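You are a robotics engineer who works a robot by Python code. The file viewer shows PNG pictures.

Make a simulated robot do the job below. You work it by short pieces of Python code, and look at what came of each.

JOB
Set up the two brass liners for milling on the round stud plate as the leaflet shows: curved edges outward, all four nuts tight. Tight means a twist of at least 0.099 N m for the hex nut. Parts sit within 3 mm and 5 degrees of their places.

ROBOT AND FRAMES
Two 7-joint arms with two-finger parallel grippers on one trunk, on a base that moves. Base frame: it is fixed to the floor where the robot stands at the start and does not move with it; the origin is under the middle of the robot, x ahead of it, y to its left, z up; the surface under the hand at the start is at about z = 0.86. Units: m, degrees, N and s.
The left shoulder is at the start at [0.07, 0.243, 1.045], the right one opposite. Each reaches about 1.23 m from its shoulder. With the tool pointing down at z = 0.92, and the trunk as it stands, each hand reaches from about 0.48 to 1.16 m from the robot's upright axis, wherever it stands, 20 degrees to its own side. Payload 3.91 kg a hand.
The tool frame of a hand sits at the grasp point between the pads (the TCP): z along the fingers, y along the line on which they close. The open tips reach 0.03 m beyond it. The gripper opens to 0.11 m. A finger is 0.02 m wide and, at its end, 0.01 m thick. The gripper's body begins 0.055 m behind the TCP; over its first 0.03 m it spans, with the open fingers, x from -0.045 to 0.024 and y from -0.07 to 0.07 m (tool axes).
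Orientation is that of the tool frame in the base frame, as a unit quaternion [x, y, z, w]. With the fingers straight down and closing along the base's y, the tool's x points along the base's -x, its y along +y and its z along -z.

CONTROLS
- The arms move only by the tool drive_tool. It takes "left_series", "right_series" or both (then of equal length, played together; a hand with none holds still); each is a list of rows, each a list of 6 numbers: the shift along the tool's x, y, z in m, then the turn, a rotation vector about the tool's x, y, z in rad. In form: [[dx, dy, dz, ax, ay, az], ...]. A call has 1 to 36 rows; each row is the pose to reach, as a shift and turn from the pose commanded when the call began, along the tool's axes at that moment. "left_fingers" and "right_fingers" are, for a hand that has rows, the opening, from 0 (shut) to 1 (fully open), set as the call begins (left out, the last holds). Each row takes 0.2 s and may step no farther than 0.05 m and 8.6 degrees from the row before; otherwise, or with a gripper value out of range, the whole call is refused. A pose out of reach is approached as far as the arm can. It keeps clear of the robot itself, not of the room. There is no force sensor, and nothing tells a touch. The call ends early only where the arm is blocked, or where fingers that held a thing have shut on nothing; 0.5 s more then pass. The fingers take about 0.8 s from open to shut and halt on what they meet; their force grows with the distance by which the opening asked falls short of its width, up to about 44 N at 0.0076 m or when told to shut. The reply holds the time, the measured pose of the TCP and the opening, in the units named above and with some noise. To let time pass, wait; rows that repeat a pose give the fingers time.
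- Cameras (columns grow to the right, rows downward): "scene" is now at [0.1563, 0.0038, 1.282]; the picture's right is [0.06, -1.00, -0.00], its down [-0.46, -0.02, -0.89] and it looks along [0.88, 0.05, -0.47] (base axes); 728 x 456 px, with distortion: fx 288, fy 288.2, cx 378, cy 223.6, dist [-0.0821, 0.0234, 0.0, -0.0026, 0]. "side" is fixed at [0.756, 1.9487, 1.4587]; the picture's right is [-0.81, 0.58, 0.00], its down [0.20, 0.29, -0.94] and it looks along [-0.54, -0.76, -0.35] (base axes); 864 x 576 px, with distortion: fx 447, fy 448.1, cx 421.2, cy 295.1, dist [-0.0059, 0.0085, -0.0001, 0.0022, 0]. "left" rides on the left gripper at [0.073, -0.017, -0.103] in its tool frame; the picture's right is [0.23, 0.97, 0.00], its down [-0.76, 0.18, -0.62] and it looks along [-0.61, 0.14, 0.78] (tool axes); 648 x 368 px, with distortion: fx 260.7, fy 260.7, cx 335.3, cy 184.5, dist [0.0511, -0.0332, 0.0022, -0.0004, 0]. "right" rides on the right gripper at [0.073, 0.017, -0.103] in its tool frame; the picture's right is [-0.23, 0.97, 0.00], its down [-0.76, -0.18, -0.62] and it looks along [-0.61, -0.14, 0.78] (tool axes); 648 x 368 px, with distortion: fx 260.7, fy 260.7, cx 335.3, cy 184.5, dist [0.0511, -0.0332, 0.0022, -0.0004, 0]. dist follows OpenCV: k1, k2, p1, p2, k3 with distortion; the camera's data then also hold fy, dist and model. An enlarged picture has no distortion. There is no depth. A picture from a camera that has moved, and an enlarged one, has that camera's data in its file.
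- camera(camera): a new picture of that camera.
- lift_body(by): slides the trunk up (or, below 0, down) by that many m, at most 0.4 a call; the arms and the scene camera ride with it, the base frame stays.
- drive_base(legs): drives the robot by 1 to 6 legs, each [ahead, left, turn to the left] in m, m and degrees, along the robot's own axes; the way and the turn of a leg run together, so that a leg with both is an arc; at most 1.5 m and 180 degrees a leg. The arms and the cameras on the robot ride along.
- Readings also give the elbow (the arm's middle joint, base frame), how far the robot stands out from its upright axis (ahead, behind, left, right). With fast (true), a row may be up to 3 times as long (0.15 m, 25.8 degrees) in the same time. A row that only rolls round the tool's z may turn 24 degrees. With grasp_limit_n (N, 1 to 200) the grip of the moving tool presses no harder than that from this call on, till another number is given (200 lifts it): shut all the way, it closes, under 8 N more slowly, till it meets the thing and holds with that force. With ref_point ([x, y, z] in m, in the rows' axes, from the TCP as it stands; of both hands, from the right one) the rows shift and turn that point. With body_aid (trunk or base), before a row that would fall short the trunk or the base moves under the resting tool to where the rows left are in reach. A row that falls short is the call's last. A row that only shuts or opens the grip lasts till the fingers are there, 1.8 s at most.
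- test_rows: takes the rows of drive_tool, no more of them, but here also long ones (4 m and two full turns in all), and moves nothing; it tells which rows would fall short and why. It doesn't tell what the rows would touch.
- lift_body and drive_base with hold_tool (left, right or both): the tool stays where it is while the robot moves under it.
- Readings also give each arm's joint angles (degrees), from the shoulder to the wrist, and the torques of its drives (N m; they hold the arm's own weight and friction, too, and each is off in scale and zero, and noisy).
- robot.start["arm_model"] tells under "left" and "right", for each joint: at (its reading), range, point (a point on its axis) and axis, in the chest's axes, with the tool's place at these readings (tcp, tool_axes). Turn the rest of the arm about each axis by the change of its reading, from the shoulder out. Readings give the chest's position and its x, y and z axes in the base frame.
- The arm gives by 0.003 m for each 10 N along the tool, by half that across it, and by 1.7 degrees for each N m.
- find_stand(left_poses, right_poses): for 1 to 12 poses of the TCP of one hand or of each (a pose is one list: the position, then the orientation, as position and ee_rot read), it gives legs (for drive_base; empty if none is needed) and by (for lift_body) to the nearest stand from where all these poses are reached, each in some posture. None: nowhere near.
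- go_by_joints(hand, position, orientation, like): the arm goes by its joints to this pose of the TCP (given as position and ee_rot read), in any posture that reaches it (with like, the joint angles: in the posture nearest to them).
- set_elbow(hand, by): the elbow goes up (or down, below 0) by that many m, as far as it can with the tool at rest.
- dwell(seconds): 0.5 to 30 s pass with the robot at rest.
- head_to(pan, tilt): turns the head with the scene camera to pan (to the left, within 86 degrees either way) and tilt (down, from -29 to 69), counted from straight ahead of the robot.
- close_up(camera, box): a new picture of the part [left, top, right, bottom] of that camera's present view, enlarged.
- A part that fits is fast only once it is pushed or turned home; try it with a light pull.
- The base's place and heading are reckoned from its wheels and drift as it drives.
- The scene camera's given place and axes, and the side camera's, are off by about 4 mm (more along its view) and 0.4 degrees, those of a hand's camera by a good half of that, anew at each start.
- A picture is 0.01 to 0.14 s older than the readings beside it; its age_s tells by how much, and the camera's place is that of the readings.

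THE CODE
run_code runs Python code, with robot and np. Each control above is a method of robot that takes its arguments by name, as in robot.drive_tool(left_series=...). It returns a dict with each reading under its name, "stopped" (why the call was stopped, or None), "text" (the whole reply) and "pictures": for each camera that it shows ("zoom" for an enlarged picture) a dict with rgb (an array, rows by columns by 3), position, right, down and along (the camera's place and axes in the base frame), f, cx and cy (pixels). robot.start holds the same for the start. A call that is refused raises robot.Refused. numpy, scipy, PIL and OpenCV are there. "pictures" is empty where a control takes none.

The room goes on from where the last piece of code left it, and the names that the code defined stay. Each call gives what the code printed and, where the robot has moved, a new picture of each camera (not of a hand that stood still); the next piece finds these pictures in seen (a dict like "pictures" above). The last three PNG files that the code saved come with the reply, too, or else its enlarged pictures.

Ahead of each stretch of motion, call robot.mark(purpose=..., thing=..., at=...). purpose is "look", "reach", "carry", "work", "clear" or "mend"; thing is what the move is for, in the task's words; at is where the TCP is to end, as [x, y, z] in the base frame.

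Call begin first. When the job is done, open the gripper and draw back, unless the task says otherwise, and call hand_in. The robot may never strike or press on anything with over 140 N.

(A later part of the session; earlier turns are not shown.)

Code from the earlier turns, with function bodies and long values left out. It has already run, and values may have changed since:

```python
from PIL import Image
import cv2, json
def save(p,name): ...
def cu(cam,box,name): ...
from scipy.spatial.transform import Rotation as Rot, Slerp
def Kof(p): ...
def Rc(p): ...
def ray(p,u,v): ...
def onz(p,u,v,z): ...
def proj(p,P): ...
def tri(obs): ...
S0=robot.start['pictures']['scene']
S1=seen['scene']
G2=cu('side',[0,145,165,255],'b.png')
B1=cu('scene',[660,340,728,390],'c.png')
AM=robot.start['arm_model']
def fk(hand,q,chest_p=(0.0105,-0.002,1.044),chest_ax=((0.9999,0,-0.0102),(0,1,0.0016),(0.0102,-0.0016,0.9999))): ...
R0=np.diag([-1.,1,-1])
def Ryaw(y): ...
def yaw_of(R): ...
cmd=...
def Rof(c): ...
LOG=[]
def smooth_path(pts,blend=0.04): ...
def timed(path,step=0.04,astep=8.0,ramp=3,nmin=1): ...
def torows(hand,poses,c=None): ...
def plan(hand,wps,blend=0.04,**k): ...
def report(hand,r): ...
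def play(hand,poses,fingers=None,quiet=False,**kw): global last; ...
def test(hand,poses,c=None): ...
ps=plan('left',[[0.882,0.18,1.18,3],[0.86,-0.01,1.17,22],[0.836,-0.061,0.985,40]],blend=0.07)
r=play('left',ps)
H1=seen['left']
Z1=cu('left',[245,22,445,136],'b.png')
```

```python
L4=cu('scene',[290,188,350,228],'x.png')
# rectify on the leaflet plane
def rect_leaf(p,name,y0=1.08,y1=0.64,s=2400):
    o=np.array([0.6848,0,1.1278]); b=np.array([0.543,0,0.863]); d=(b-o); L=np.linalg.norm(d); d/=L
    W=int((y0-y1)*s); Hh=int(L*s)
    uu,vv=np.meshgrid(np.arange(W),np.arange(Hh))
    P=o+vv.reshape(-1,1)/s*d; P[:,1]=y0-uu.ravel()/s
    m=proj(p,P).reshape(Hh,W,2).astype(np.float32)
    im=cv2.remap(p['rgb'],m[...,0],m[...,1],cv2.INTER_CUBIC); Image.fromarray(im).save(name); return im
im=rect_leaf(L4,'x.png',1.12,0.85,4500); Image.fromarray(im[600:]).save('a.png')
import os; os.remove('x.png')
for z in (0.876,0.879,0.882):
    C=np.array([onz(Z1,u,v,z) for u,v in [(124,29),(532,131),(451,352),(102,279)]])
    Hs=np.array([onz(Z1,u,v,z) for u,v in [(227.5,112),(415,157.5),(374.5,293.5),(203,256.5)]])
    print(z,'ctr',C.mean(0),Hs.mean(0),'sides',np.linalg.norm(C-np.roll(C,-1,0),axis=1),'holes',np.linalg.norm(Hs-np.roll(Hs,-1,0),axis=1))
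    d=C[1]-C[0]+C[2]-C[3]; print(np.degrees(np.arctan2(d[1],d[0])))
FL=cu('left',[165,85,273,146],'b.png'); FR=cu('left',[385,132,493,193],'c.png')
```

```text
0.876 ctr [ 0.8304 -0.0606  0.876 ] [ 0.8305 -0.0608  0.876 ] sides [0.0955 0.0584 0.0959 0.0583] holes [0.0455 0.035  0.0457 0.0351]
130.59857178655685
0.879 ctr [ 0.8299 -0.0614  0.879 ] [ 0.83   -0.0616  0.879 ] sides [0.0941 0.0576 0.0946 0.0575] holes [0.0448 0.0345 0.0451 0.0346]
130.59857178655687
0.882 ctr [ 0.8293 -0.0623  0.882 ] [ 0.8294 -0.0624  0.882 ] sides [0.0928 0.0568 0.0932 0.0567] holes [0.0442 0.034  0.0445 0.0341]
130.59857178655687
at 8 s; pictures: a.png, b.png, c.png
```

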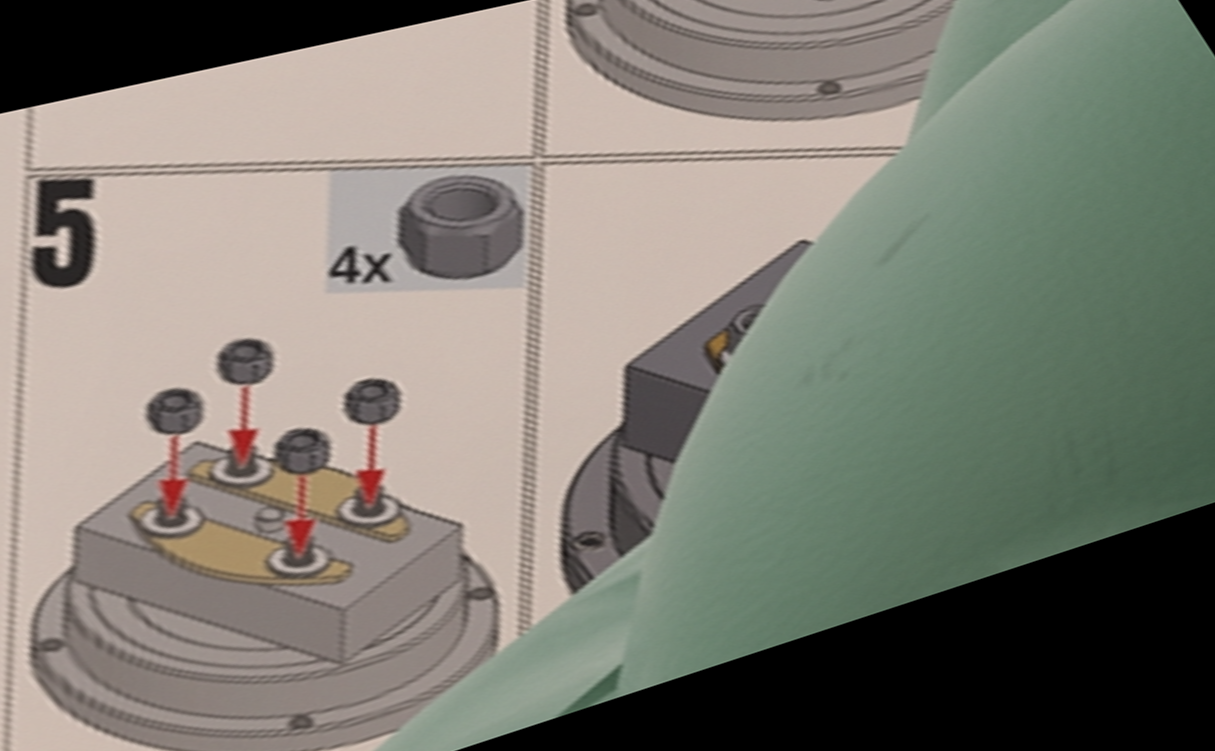

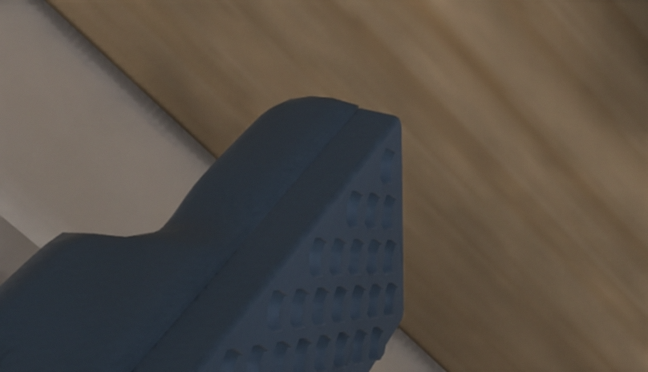

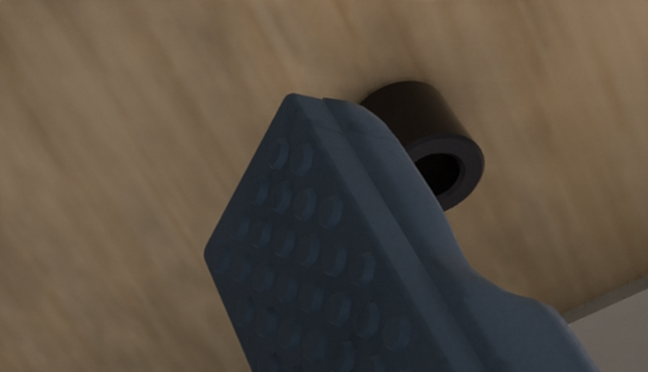

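```python
from scipy.optimize import least_squares
def nominal(hand):
    s=1 if hand=='left' else -1
    a=np.radians(13.1); e=np.arcsin(0.6219)
    right=np.array([s*np.sin(a),np.cos(a),0]); rad=np.array([np.cos(a),-s*np.sin(a),0])
    along=-rad*np.sin(e)+np.array([0,0,np.cos(e)]); down=np.cross(along,right)
    return np.array([0.073,-s*0.017,-0.103]),np.array([right,down,along]).T
def toolpose(p,hand):
    t,Rn=nominal(hand); U,_,Vt=np.linalg.svd(Rc(p)); R=U@Vt@Rn.T
    return np.array(p['position'])-R@t,R
CAL={'left':np.zeros(6),'right':np.zeros(6)}
def campose(p,hand,pos=None,R=None,cal=None):
    """picture p with calibrated camera for given tool pose (default: the one in the picture's data)"""
    cal=CAL[hand] if cal is None else cal
    if pos is None or R is None:
        p0,Rr=toolpose(p,hand)
        pos=p0 if pos is None else pos; R=Rr if R is None else R
    t,Rn=nominal(hand); Rk=R@Rot.from_rotvec(cal[3:]).as_matrix()@Rn
    q=dict(p); q.update(position=pos+R@(t+cal[:3]),right=Rk[:,0],down=Rk[:,1],along=Rk[:,2]); return q
def intool(p,hand,cal=None): return campose(p,hand,np.zeros(3),np.eye(3),cal)
pr=robot.camera(camera='right')['pictures']['right']
for p,h in [(robot.start['pictures']['right'],'right'),(pr,'right'),(robot.start['pictures']['left'],'left'),(H1,'left')]:
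    a,R=toolpose(p,h); print(h,a,yaw_of(R),R[:,2])
fingL=[(FL,[0.01,-0.055,0.03],(401,115)),(FL,[-0.01,-0.055,0.03],(403,319)),(FR,[0.01,0.055,0.03],(290,92)),(FR,[-0.01,0.055,0.03],(203,255))]
for p,X,uv in fingL: print(proj(intool(p,'left'),X),uv,onz(intool(p,'left'),*uv,0.03))
RL=cu('right',[175,130,283,191],'b.png'); RR=cu('right',[400,85,508,146],'c.png')
```

```text
right [ 0.8059 -0.3699  1.1179] -0.016963689726613412 [ 0.0004  0.0019 -1.    ]
right [ 0.8058 -0.37    1.1181] -0.016859250673735456 [-0.0004  0.0025 -1.    ]
left [0.8862 0.2249 1.1416] 0.13777851222540682 [-0.0008  0.0035 -1.    ]
left [ 0.8364 -0.0591  0.9873] 40.22236462694966 [ 0.      0.0078 -1.    ]
[[428.3082 122.9265]] (401, 115) [ 0.0102 -0.0573  0.03  ]
[[428.3489 325.5214]] (403, 319) [-0.0098 -0.0573  0.03  ]
[[280.5223  91.6192]] (290, 92) [0.0102 0.0559 0.03  ]
[[193.7518 255.9898]] (203, 255) [-0.0097  0.0559  0.03  ]
at 8 s; pictures: b.png, c.png
```

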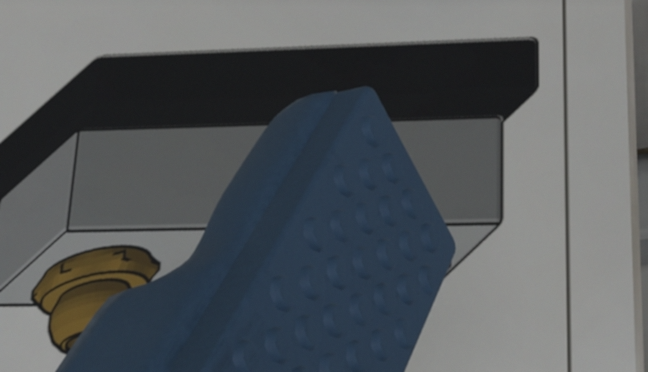

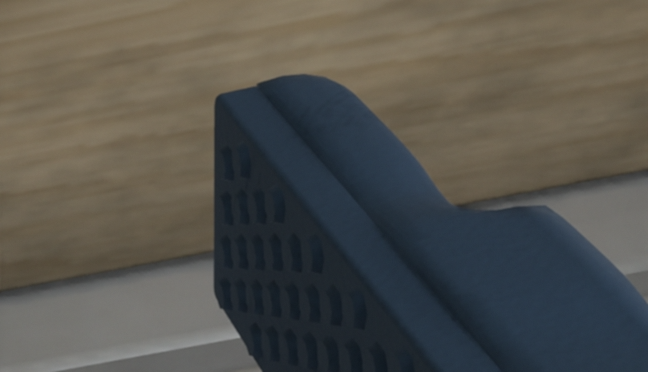

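```python
robot.mark(purpose='reach',thing='grey block',at=[0.8305,-0.061,0.897])
r=play('left',plan('left',[[0.8305,-0.061,0.94,40.4],[0.8305,-0.061,0.897,40.4]],step=0.025,blend=0.02))
Z2=cu('left',[190,60,470,219],'a.png'); a,R=toolpose(Z2,'left'); print(a,yaw_of(R),R[:,2])
```

```text
t 9.5 stop None | pos [ 0.8306 -0.0591  0.8977] err mm [0.1 1.9 0.7] yaw 40.2 (40.4) z [-0.0002  0.0063 -1.    ] w 0.1099
   q [118.5, 11.8, -125.7, 86.8, 121.9, -65.9, 99.3] tq [49.29, 2.26, 18.14, -8.88, 0.16, -0.68, -0.34] elb [0.5518, 0.3231, 1.2798] chest [0.0121, -0.0045, 1.0453]
[ 0.8301 -0.0592  0.8978] 40.1755105088431 [ 0.0008  0.0053 -1.    ]
at 10 s; pictures: scene, left, side, a.png
```

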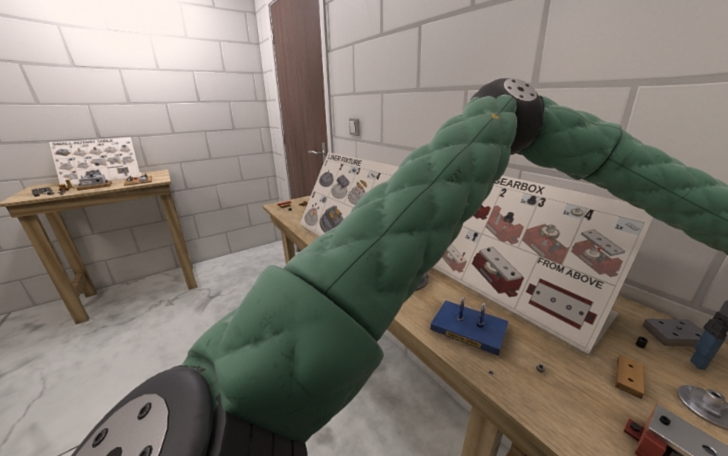

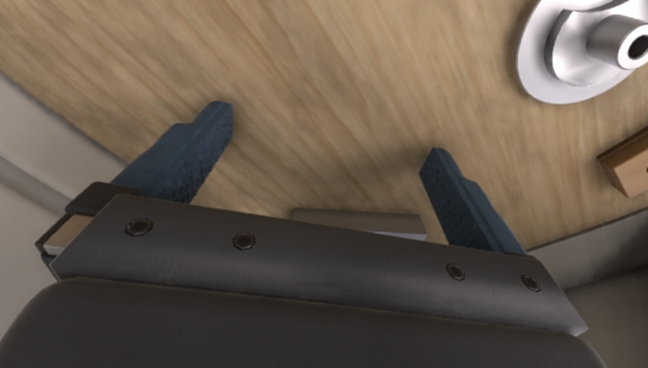

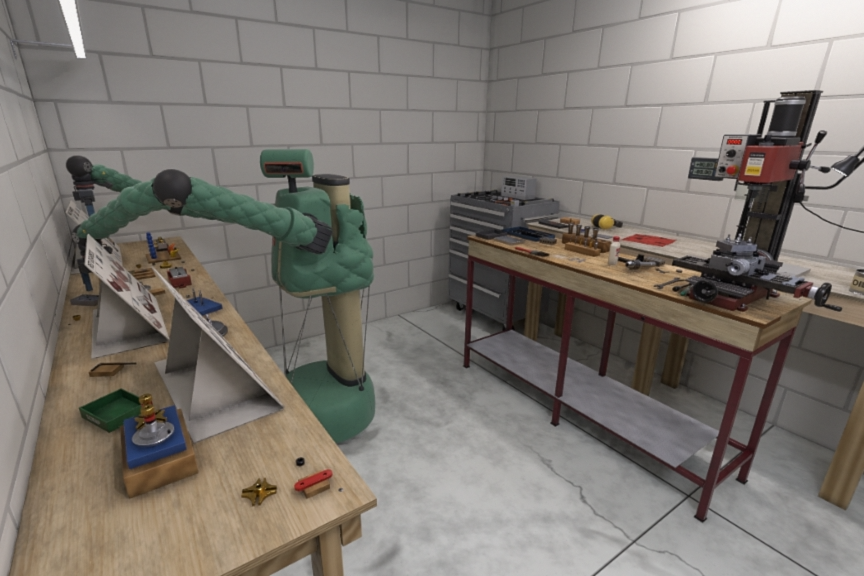

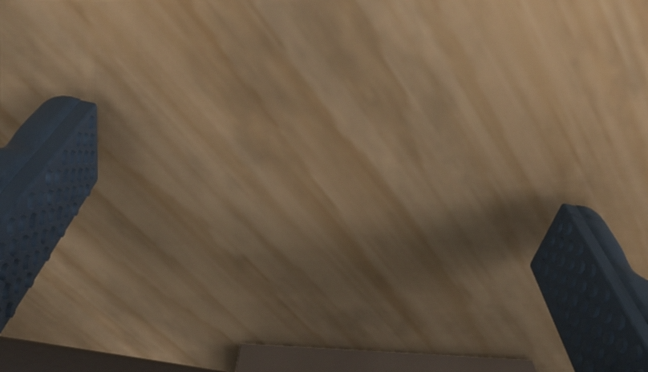

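```python
H2=seen['left']
B2=cu('scene',[630,295,728,375],'a.png')
D2=cu('side',[50,270,140,330],'b.png')
Z3=cu('left',[275,170,445,266],'c.png')
print(last['text'])
```

```text
time: 9.5
left_position: [0.8306, -0.0591, 0.8977]
left_ee_rot: [-0.344, 0.939, 0.003, 0.001]
left_width: 0.1099
left_joint angles: [118.5, 11.8, -125.7, 86.8, 121.9, -65.9, 99.3]
left_joint torques: [49.29, 2.26, 18.14, -8.88, 0.16, -0.68, -0.34]
left_elbow: [0.5518, 0.3231, 1.2798]
right_position: [0.8067, -0.3709, 1.118]
right_ee_rot: [0.001, 1.0, 0.001, -0.001]
right_width: 0.1101
right_joint angles: [96.2, 50.8, -68.8, 90.9, -85.7, 115.5, -138.2]
right_joint torques: [43.55, -4.11, 17.99, -1.13, 0.11, 0.25, -0.35]
right_elbow: [0.4372, -0.6404, 1.0992]
left joints allow a turn about the tool's z of: [270.0, -80.0]
trunk travel left (down, up): [-0.49, 0.45]
robot x, y, heading: [-0.004, -0.0011, 0.3]
stands out: [0.893, 0.27, 0.413, 0.737]
chest position: [0.0121, -0.0045, 1.0453]
chest axes: [[0.9999, 0.0, -0.0108], [0.0, 1.0, 0.003], [0.0108, -0.003, 0.9999]]
head pan, tilt: [52.0, 22.0]
at 10 s; pictures: a.png, b.png, c.png
```

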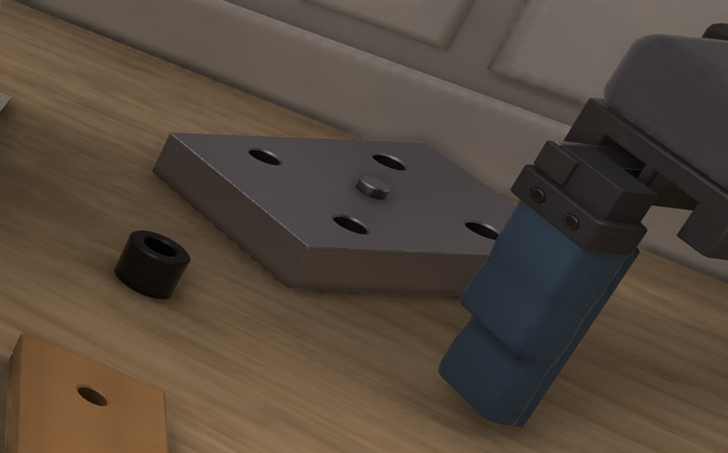

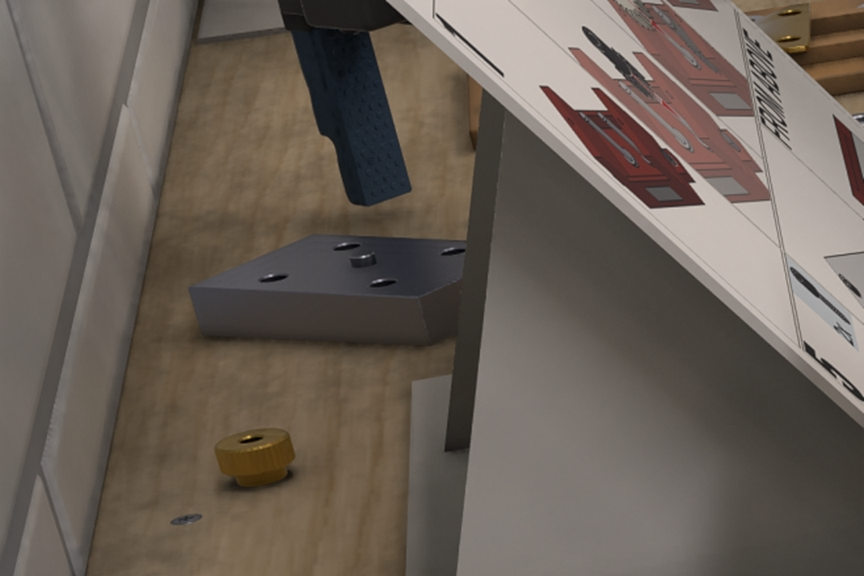

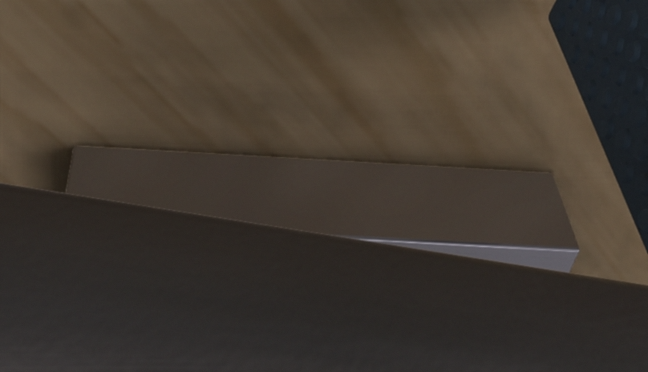

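```python
for z in (0.860,0.863):
    a=onz(Z3,73,145,z); b=onz(Z3,552,171,z); d=b-a; L=np.linalg.norm(d); d/=L; n=np.array([d[1],-d[0],0])
    print(z,a,b,L,'az',np.degrees(np.arctan2(d[1],d[0])),'ctr',(a+b)/2+n*0.0288)
C=np.array([onz(B2,u,v,0.878) for u,v in [(171,133),(307,247),(427,143)]]); print(C,(C[1]+C[2])/2,np.linalg.norm(C[0]-C[1]),np.linalg.norm(C[0]-C[2]),np.degrees(np.arctan2(*(C[0]-C[2])[[1,0]])))
print('old corners by scene',[onz(B1,u,v,0.878) for u,v in [(397,98),(664,342)]],'by hand',[onz(Z1,u,v,0.879) for u,v in [(451,352),(532,131)]])
print('spacer',onz(FR,445,168,0.872),onz(B2,160,245,0.872))
print('leaflet base',onz(H1,406,217,0.863),onz(H1,587,138,0.863),'wall',onz(H1,100,20,0.863),onz(H1,320,212,0.863))
print('hub',tri([(H1,528,7),(H2,638,47)]),'wood corner',tri([(H1,528,97),(H2,597,157)]))
```

```text
0.86 [ 0.8894 -0.0304  0.86  ] [0.8183 0.0318 0.86  ] 0.09443253321288665 az 138.82775827682823 ctr [0.8728 0.0224 0.86  ]
0.863 [ 0.8872 -0.0323  0.863 ] [0.8176 0.0285 0.863 ] 0.0924147440416711 az 138.82775827682823 ctr [0.8714 0.0198 0.863 ]
[[0.8542 0.0783 0.878 ]
 [0.8154 0.0362 0.878 ]
 [0.9228 0.0165 0.878 ]] [0.8691 0.0264 0.878 ] 0.057231087254644604 0.09232373445161962 137.99388782191735
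old corners by scene [array([ 0.818 , -0.0025,  0.878 ]), array([ 0.7744, -0.0389,  0.878 ])] by hand [array([ 0.8209, -0.0067,  0.879 ]), array([ 0.7775, -0.0446,  0.879 ])]
spacer [0.7786 0.0689 0.872 ] [0.786  0.0684 0.872 ]
leaflet base [0.8606 0.1208 0.863 ] [0.6705 0.1262 0.863 ] wall [ 0.9447 -0.2006  0.863 ] [0.9403 0.0503 0.863 ]
hub (array([ 0.703 , -0.0326,  0.8887]), [array([-0.,  0.]), array([ 0., -0.])]) wood corner (array([0.7061, 0.0521, 0.8591]), [array([-0.6,  0.6]), array([ 1. , -0.6])])
at 10 s; pictures: none, as the robot has not moved
```

```python
gc=tri([(S1,657,208),(S0,344,148),(G2,458,467)]); print('gearbox corner',gc)
def ik(hand,p,R,q0,elb=None):
    rg=np.array(AM[hand]['range'])
    def f(q):
        a,Rr,pts=fk(hand,q,(0.0105+0.0107,-0.002,1.044),Rot.from_euler('y',0.0207).as_matrix().T)
        return np.r_[(a-p)*100,Rot.from_matrix(Rr@R.T).as_rotvec()*30,(q-q0)*1e-3]
    s=least_squares(f,np.clip(q0,rg[:,0]+.1,rg[:,1]-.1),bounds=(rg[:,0],rg[:,1]))
    return s.x,fk(hand,s.x,(0.0105+0.0107,-0.002,1.044),Rot.from_euler('y',0.0207).as_matrix().T)[2],np.abs(s.fun[:6]).max()
q,pts,e=ik('left',np.array([0.8725,0.0225,0.896]),Ryaw(48.8),np.array(last['left_joint angles']))
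d=pts[4]-pts[5]; d/=np.linalg.norm(d); w=gc[0]-pts[5]; print(q,e,'forearm axis to corner',np.linalg.norm(w-(w@d)*d))
# parking pose of the left hand, off the bench, facing the plate
PC=np.array([0.578,0.549,0.905])
Rp=Rot.from_euler('z',-24,degrees=True).as_matrix()@Rot.from_euler('y',-50,degrees=True).as_matrix()@R0
Pp=np.array([0.385,0.635,1.025])
q_=campose(H2,'left',Pp,Rp); print(q_['position'],proj(q_,PC),np.linalg.norm(q_['position']-PC))
def gen_rows(hand,poses):
    c=cmd[hand]; R=Rof(c)
    return [list(map(float,np.r_[R.T@(p-c['p']),Rot.from_matrix(R.T@Rk).as_rotvec()])) for p,Rk in poses]
ps=plan('left',[[0.825,-0.065,0.99,40.4],[0.56,0.0,1.06,25],[0.44,0.40,1.07,-5],list(Pp)+[-24]],blend=[0.05,0.12,0.12],step=0.046)
n=len(ps); s=np.clip((np.arange(1,n+1)-9)/(n-9),0,1); s=s*s*(3-2*s)
park=[(p[:3],Rot.from_euler('z',p[3],degrees=True).as_matrix()@Rot.from_euler('y',-50*k,degrees=True).as_matrix()@R0) for p,k in zip(ps,s)]
print(n,robot.test_rows(left_series=gen_rows('left',park))['text'])
q=np.array(last['left_joint angles'])
for p,R in park[::3]+[park[-1]]:
    q,pts,e=ik('left',p,R,q); print(p,np.round(q),pts[3],round(e,3))
```

```text
gearbox corner (array([0.8153, 0.1222, 1.1281]), [array([ 3., -1.]), array([-1.4,  0.5]), array([0.9, 2.7])])
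[ 118.1184   16.4339 -128.4805   83.9338  122.1743  -66.4861  100.255 ] 2.602490404429725e-06 forearm axis to corner 0.018716244059646035
[0.2631 0.6706 1.0353] [[327.6091  92.0271]] 0.3618161192354007
24 left hand would fall short: row 16, 17, 18, 19, 20, 21, 22, 23, 24 (row 16: joint 4 at its end (1 is at the shoulder); short by 0.021 m and 3.0 degrees; another posture of the arm reaches the last pose; with body_aid the robot looks for a place from which the rows are in reach)
[ 0.8296 -0.0617  0.9122] [ 119.   12. -125.   86.  123.  -67.   99.] [0.561  0.3212 1.2806] 0.0
[ 0.7724 -0.0521  1.0039] [ 126.   15. -122.   94.  125.  -71.   99.] [0.5206 0.3558 1.3382] 0.0
[ 0.6441 -0.0187  1.0377] [ 134.   23. -119.  111.  125.  -70.  101.] [0.4644 0.4229 1.3803] 0.0
[0.5448 0.0681 1.0603] [ 140.   35. -118.  126.  124.  -72.   96.] [0.3932 0.5264 1.3825] 0.0
[0.5008 0.1973 1.0649] [ 146.   53. -121.  138.  114.  -78.   84.] [0.293  0.6542 1.3236] 0.0
[0.4617 0.3285 1.0673] [130.  79. -98. 144. 101. -93.  65.] [0.1876 0.7664 1.1266] 0.965
[0.4263 0.4602 1.0571] [120. 106. -85. 144.  96. -84.  29.] [-0.0208  0.7715  0.9896] 0.992
[0.3952 0.5913 1.0334] [126. 125. -92. 137. 102. -77.  -5.] [-0.1443  0.707   0.8795] 0.0
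[0.385 0.635 1.025] [128. 128. -93. 132. 106. -77. -16.] [-0.1565  0.6926  0.8579] 0.0
at 10 s; pictures: scene, side
```

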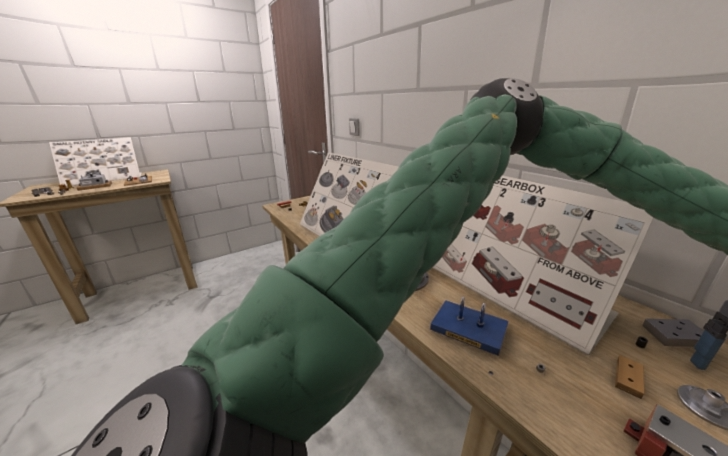

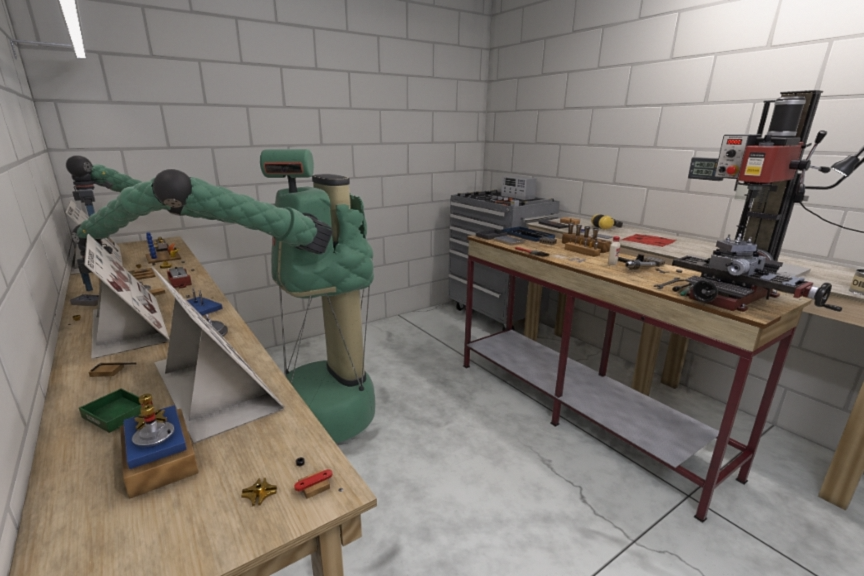

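```python
L5=cu('scene',[290,155,400,236],'b.png'); im=rect_leaf(L5,'a.png',1.12,0.64,2600)
ps=plan('left',[[0.825,-0.068,0.99,40.4],[0.60,-0.01,1.05,27],[0.55,0.47,1.07,-8],list(Pp)+[-24]],blend=[0.05,0.12,0.12],step=0.044)
n=len(ps); s=np.clip((np.arange(1,n+1)-13)/(n-13),0,1); s=s*s*(3-2*s)
park=[(p[:3],Rot.from_euler('z',p[3],degrees=True).as_matrix()@Rot.from_euler('y',-50*k,degrees=True).as_matrix()@R0) for p,k in zip(ps,s)]
print(n,robot.test_rows(left_series=gen_rows('left',park))['text'])
print([round(np.degrees(Rot.from_matrix(a[1].T@b[1]).magnitude()),1) for a,b in zip(park,park[1:])])
q=np.array(last['left_joint angles'])
for p,R in park[::2]+[park[-1]]:
    q,pts,e=ik('left',p,R,q); print(p,np.round(q),pts[3],round(e,3))
```

```text
25 every row is in reach
[np.float64(0.0), np.float64(0.7), np.float64(2.1), np.float64(2.4), np.float64(2.5), np.float64(2.8), np.float64(3.3), np.float64(3.5), np.float64(3.4), np.float64(3.2), np.float64(3.2), np.float64(3.2), np.float64(3.3), np.float64(4.2), np.float64(5.2), np.float64(6.1), np.float64(6.7), np.float64(7.0), np.float64(7.0), np.float64(6.6), np.float64(5.9), np.float64(5.1), np.float64(3.4), np.float64(1.4)]
[ 0.8296 -0.0621  0.9115] [ 119.   12. -125.   86.  123.  -67.   99.] [0.5613 0.3208 1.2803] 0.0
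[ 0.8144 -0.0642  0.981 ] [ 123.   13. -123.   87.  125.  -71.   99.] [0.541  0.3297 1.315 ] 0.0
[ 0.7373 -0.0454  1.0134] [ 128.   17. -121.   99.  125.  -70.  100.] [0.5064 0.3733 1.3515] 0.0
[ 0.6583 -0.0162  1.0346] [ 133.   23. -120.  110.  125.  -70.  100.] [0.469  0.4218 1.3756] 0.0
[0.6031 0.0479 1.05  ] [ 137.   31. -120.  119.  124.  -72.   95.] [0.4248 0.4952 1.3765] 0.0
[0.5852 0.1326 1.0559] [ 139.   41. -121.  124.  122.  -76.   85.] [0.3776 0.5762 1.3494] 0.0
[0.5761 0.2193 1.0596] [ 141.   52. -123.  126.  119.  -81.   74.] [0.3239 0.6479 1.3071] 0.0
[0.5671 0.306  1.0632] [ 144.   63. -125.  128.  113.  -87.   62.] [0.2595 0.7093 1.2509] 0.0
[0.5557 0.3924 1.0659] [ 148.   76. -125.  131.  103.  -90.   49.] [0.183  0.7602 1.1635] 0.0
[0.5259 0.474  1.0619] [ 150.   93. -121.  134.   94.  -92.   33.] [0.0967 0.7834 1.0339] 0.0
[0.4757 0.544  1.0497] [ 152.  111. -115.  135.   91.  -91.   14.] [0.0158 0.7587 0.8943] 0.0
[0.4153 0.6047 1.0333] [ 154.  125. -108.  134.   95.  -93.   -4.] [-0.0376  0.7042  0.7869] 0.0
[0.385 0.635 1.025] [ 155.  130. -105.  132.   99.  -95.  -12.] [-0.0525  0.6776  0.7502] 0.0
[0.385 0.635 1.025] [ 155.  130. -105.  132.   99.  -95.  -12.] [-0.0525  0.6776  0.7502] 0.0
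at 10 s; pictures: scene, side, b.png, a.png
```

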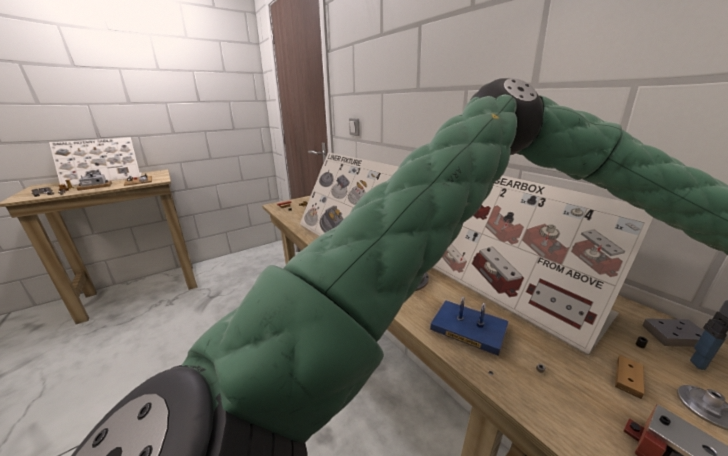

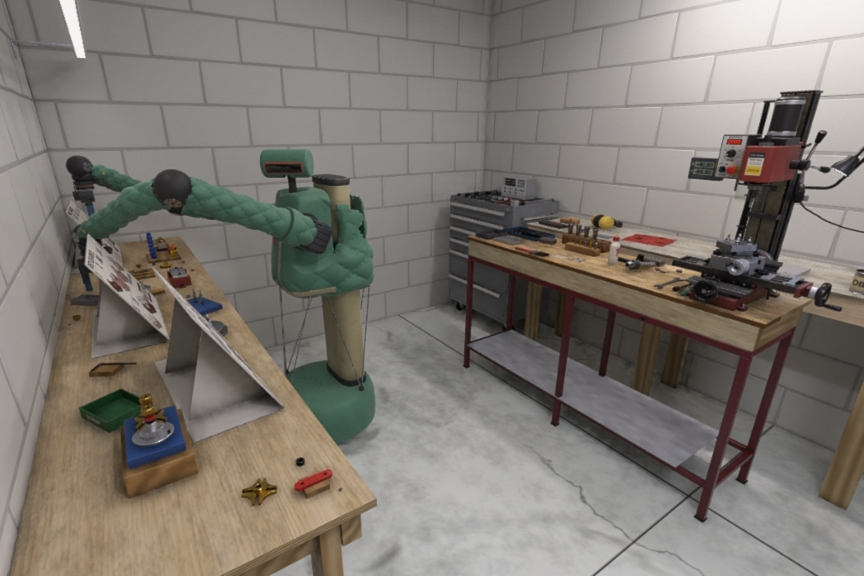

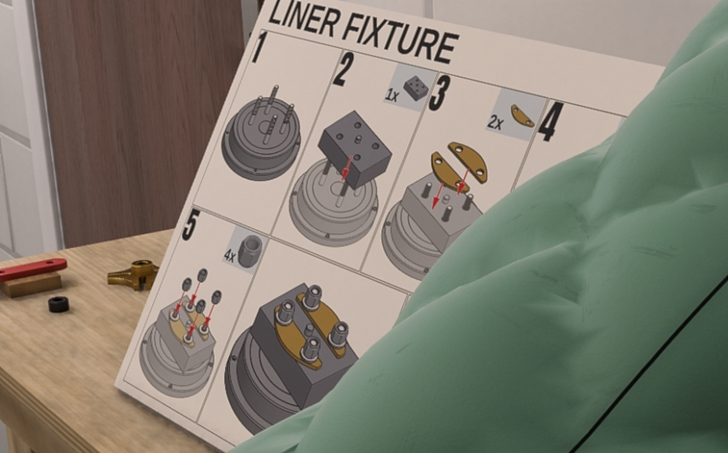

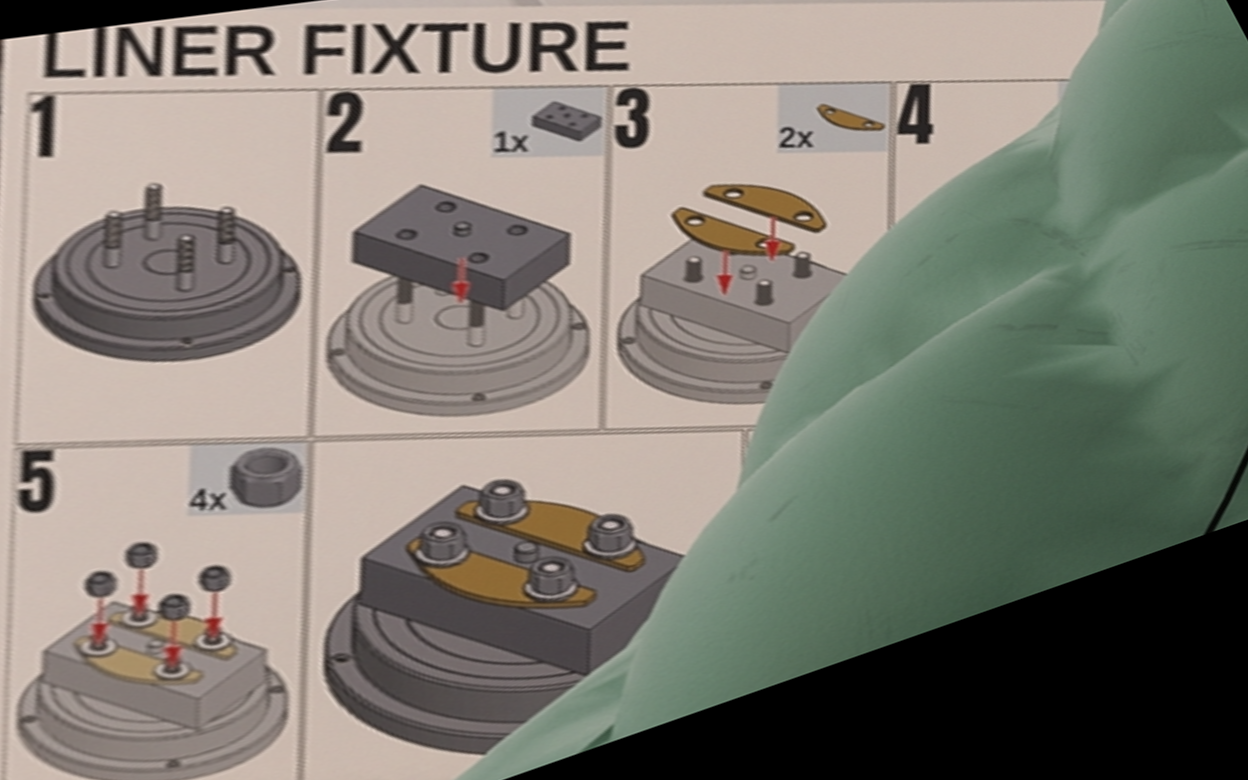

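```python
robot.mark(purpose='clear',thing='grey block',at=list(map(float,Pp)))
r=robot.drive_tool(left_series=gen_rows('left',park)); last=r
cmd['left']=dict(p=Pp.copy(),yaw=0.,T=Rp@R0.T); print(r['text'])
ps=plan('right',[[0.81,-0.25,1.11,10],[0.865,-0.01,1.03,46],[0.8725,0.021,0.955,48.8]],blend=0.06)
test('right',np.r_[ps,[[0.8725,0.021,0.93,48.8],[0.8725,0.021,0.896,48.8]]])
q=np.array(last['right_joint angles'])
for p in ps:
    q,pts,e=ik('right',p[:3],Ryaw(p[3]),q); print(p,np.round(q),pts[3],round(e,3))
O1=cu('left',[265,60,391,131],'a.png')
```

```text
time: 15.8
left_position: [0.384, 0.6349, 1.0264]
left_ee_rot: [0.19, 0.887, -0.088, 0.411]
left_width: 0.1099
left_joint angles: [147.2, 128.8, -101.9, 131.7, 100.7, -89.7, -12.6]
left_joint torques: [0.72, -36.98, 14.84, 0.4, 0.7, 0.03, -0.23]
left_elbow: [-0.0923, 0.6873, 0.7795]
right_position: [0.8068, -0.3698, 1.1188]
right_ee_rot: [0.001, 1.0, 0.0, -0.001]
right_width: 0.1101
right_joint angles: [95.9, 50.6, -69.1, 90.1, -85.9, 115.2, -138.9]
right_joint torques: [44.12, -3.71, 17.92, -0.74, 0.05, 0.28, -0.26]
right_elbow: [0.4364, -0.6375, 1.0981]
left joints allow a turn about the tool's z of: [160.0, -190.0]
trunk travel left (down, up): [-0.49, 0.45]
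robot x, y, heading: [-0.004, -0.0011, 0.3]
stands out: [0.874, 0.27, 0.778, 0.731]
chest position: [0.0053, 0.0008, 1.0448]
chest axes: [[1.0, 0.0, -0.0056], [0.0, 1.0, -0.0012], [0.0056, 0.0012, 1.0]]
head pan, tilt: [52.0, 22.0]
every row is in reach
[ 0.8075 -0.3579  1.1167  1.045 ] [  96.   50.  -69.   91.  -86.  115. -138.] [ 0.4503 -0.6361  1.0931] 0.0
[ 0.8081 -0.3327  1.1151  3.1351] [  96.   48.  -69.   92.  -85.  115. -138.] [ 0.4614 -0.6253  1.0936] 0.0
[ 0.8091 -0.295   1.1126  6.3267] [  96.   46.  -69.   92.  -85.  114. -138.] [ 0.4783 -0.6076  1.0943] 0.0
[ 0.8121 -0.2576  1.1075 10.1053] [  96.   43.  -69.   92.  -85.  114. -139.] [ 0.4956 -0.5877  1.094 ] 0.0
[ 0.8173 -0.221   1.0994 14.578 ] [  95.   40.  -70.   92.  -85.  113. -141.] [ 0.5128 -0.566   1.0924] 0.0
[ 0.8248 -0.1855  1.0885 19.6728] [  95.   37.  -70.   91.  -86.  112. -145.] [ 0.5295 -0.5428  1.0895] 0.0
[ 0.8328 -0.1504  1.0768 24.9375] [  94.   34.  -71.   90.  -87.  111. -148.] [ 0.5452 -0.5182  1.0863] 0.0
[ 0.8409 -0.1153  1.0651 30.2022] [  94.   31.  -72.   88.  -88.  110. -152.] [ 0.5599 -0.4922  1.0832] 0.0
[ 0.8489 -0.0802  1.0534 35.4669] [  93.   28.  -72.   86.  -89.  109. -157.] [ 0.5733 -0.4649  1.0801] 0.0
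[ 0.8569 -0.0455  1.0406 40.6376] [  93.   25.  -73.   84.  -90.  108. -161.] [ 0.5852 -0.4368  1.0767] 0.0
[ 0.8641 -0.0144  1.0205 45.0212] [  92.   22.  -74.   82.  -91.  107. -165.] [ 0.5945 -0.4118  1.0691] 0.0
[ 0.869   0.0066  0.9898 47.4993] [  91.   20.  -75.   81.  -92.  105. -167.] [ 0.5998 -0.3965  1.055 ] 0.0
[ 0.8713  0.0162  0.9666 48.3664] [  89.   20.  -76.   81.  -93.  103. -168.] [ 0.6017 -0.3902  1.0437] 0.0
[ 0.8725  0.021   0.955  48.8   ] [  89.   19.  -76.   81.  -94.  103. -168.] [ 0.6026 -0.3868  1.0381] 0.0
at 16 s; pictures: scene, left, side, a.png
```

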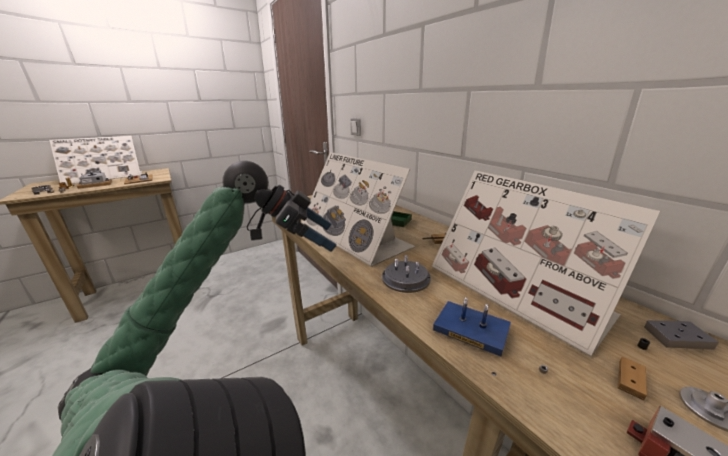

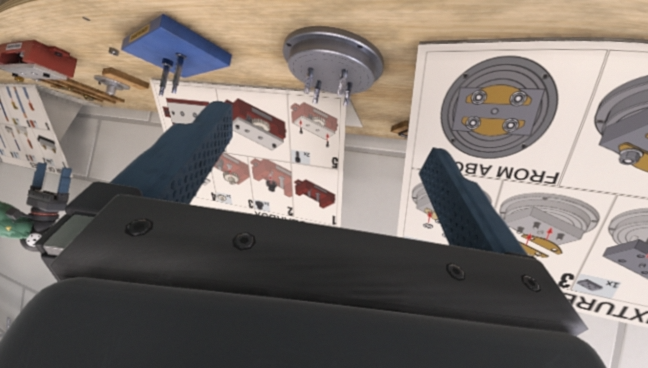

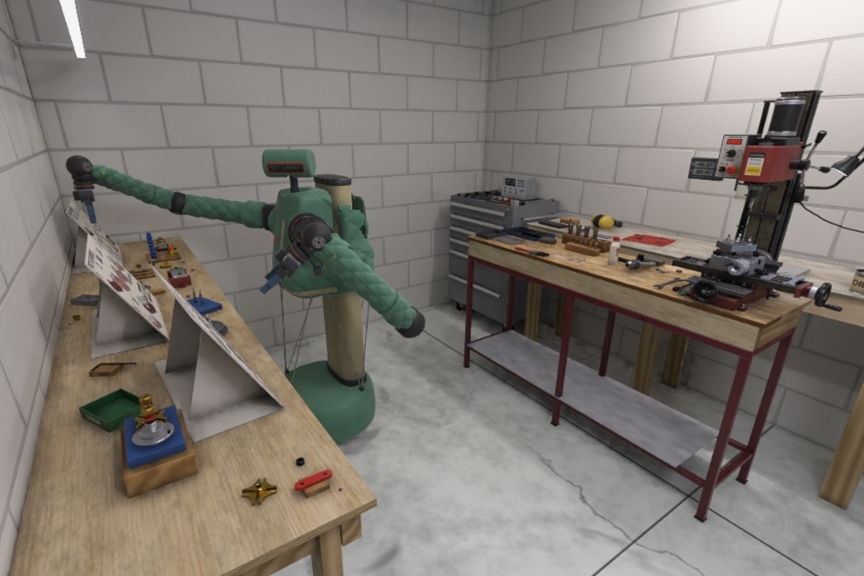

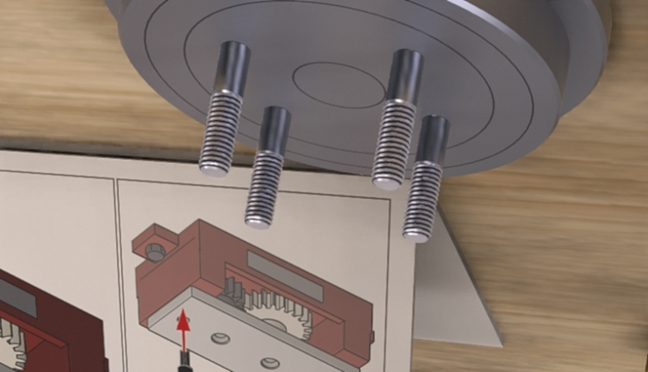

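```python
P2=cu('scene',[367,248,447,298],'c.png')
fingR=[(RL,[0.01,-0.055,0.03],(371,86)),(RL,[-0.01,-0.055,0.03],(456,248)),(RR,[0.01,0.055,0.03],(215,94)),(RR,[-0.01,0.055,0.03],(214,297))]
for p,X,uv in fingR: print(proj(intool(p,'right'),X),uv,onz(intool(p,'right'),*uv,0.03))
robot.mark(purpose='reach',thing='grey block',at=[0.8725,0.021,0.896])
r=play('right',ps)
Z4=cu('right',[225,40,445,165],'a.png'); a,R=toolpose(Z4,'right'); print(a,yaw_of(R),R[:,2])
```

```text
[[382.2084 103.7178]] (371, 86) [ 0.012  -0.0552  0.03  ]
[[469.0934 268.3052]] (456, 248) [-0.0073 -0.0552  0.03  ]
[[204.042  122.9474]] (215, 94) [0.0124 0.0559 0.03  ]
[[204.0013 325.4916]] (214, 297) [-0.0072  0.0559  0.03  ]
t 19.5 stop None | pos [0.871  0.0204 0.9564] err mm [-1.5 -0.6  1.4] yaw 48.8 (48.8) z [ 0.0035 -0.0028 -1.    ] w 0.1101
   q [96.2, 20.5, -87.5, 80.5, -85.3, 95.2, -168.2] tq [54.36, -1.19, 19.19, -1.42, 0.1, 0.29, -0.28] elb [0.5837, -0.3972, 1.1054] chest [0.0064, 0.0038, 1.0434]
[0.8714 0.0204 0.9569] 48.58707825346338 [ 0.0035  0.0011 -1.    ]
at 20 s; pictures: scene, right, side, c.png, a.png
```

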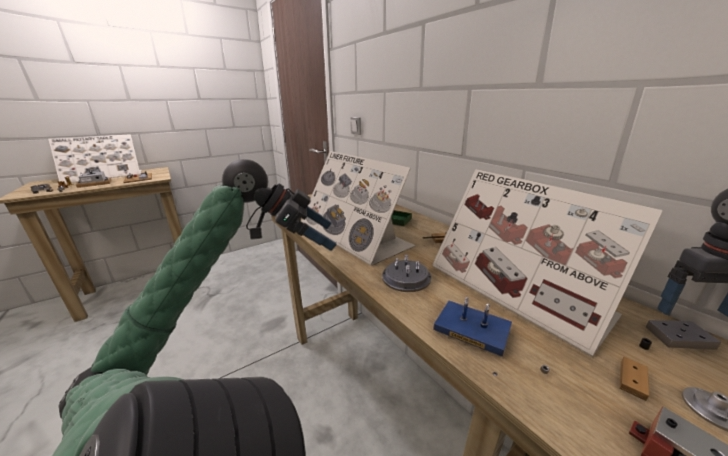

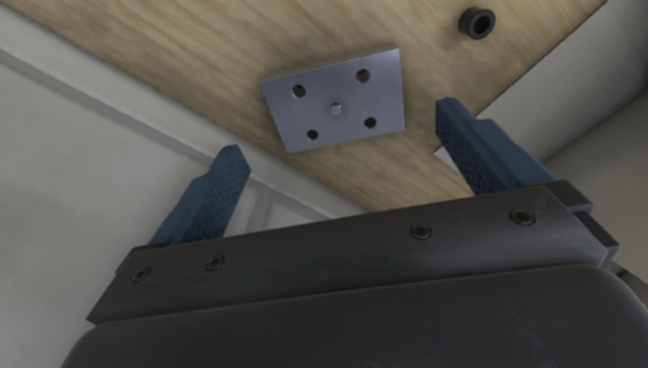

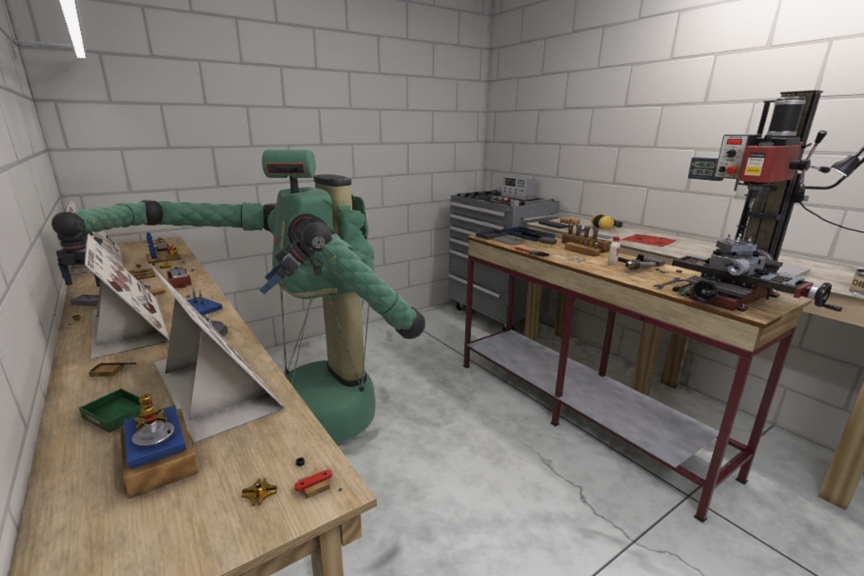

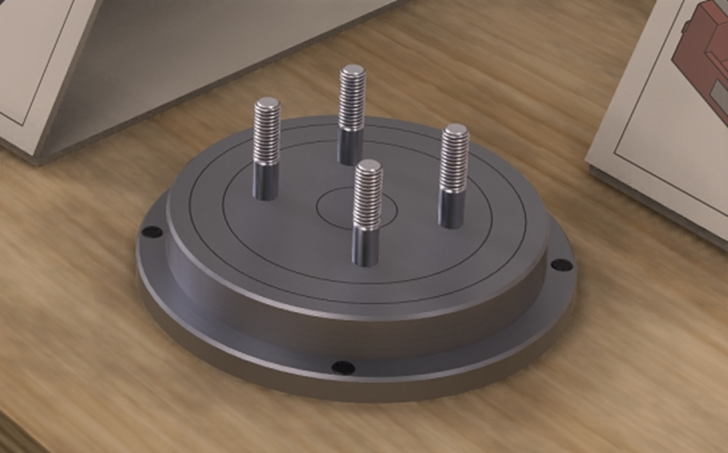

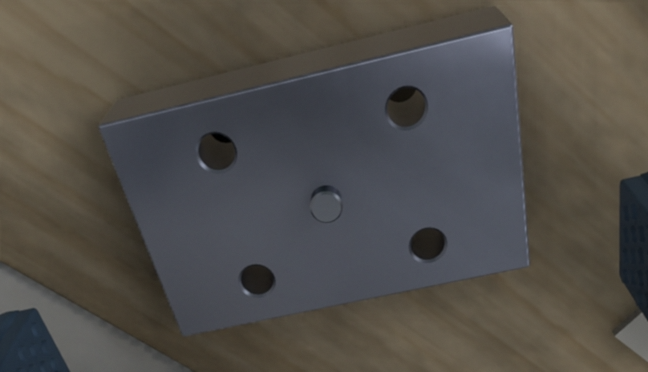

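```python
CAL['right']=np.array([-0.0025,-0.0003,0,0,0,0])
q_=campose(Z4,'right')
Z4c=[(100,125),(512,26),(528,265),(183,335)]; Z4h=[(217.5,151.5),(406.5,106.5),(428,244),(257,279.5)]
for z in (0.876,0.879):
    C=np.array([onz(q_,u,v,z) for u,v in Z4c]); Hs=np.array([onz(q_,u,v,z) for u,v in Z4h])
    d=C[1]-C[0]+C[2]-C[3]
    print(z,'ctr',C.mean(0),Hs.mean(0),'sides',np.linalg.norm(C-np.roll(C,-1,0),axis=1),'holes',np.linalg.norm(Hs-np.roll(Hs,-1,0),axis=1),np.degrees(np.arctan2(d[1],d[0]))-90)
a,R=toolpose(Z4,'right'); off=a+0.03*R[:,2]-cmd['right']['p']
tg=C.mean(0)-off; yw=np.degrees(np.arctan2(d[1],d[0]))-90+0.2; print(tg,yw)
assert np.linalg.norm(tg[:2]-[0.8725,0.021])<0.006
H4=seen['right']
r=play('right',plan('right',[[tg[0],tg[1],0.925,yw],[tg[0],tg[1],0.895,yw]],step=0.025,blend=0.015))
Z5=cu('right',[200,70,470,223],'a.png'); a,R=toolpose(Z5,'right'); print(a,yaw_of(R),R[:,2])
B3=cu('scene',[635,300,728,365],'b.png')
```

```text
0.876 ctr [0.8729 0.0223 0.876 ] [0.8729 0.0223 0.876 ] sides [0.0945 0.0577 0.0946 0.0582] holes [0.0452 0.0346 0.0453 0.0344] 48.349832930203576
0.879 ctr [0.8719 0.0216 0.879 ] [0.8719 0.0216 0.879 ] sides [0.093  0.0567 0.093  0.0573] holes [0.0444 0.0341 0.0446 0.0339] 48.349832930203576
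[0.8729 0.0221 0.9071] 48.54983293020358
t 20.9 stop None | pos [0.8706 0.0226 0.8967] err mm [-2.3  0.5  1.7] yaw 48.8 (48.5) z [ 0.0035 -0.0028 -1.    ] w 0.1101
   q [92.8, 20.7, -89.4, 81.5, -88.0, 91.6, -167.8] tq [54.01, -1.66, 19.25, -0.9, 0.08, 0.25, -0.3] elb [0.5861, -0.4001, 1.0743] chest [0.0074, 0.0041, 1.0488]
[0.8716 0.023  0.897 ] 48.606525794506226 [ 0.0027  0.0008 -1.    ]
at 21 s; pictures: scene, right, side, a.png, b.png
```

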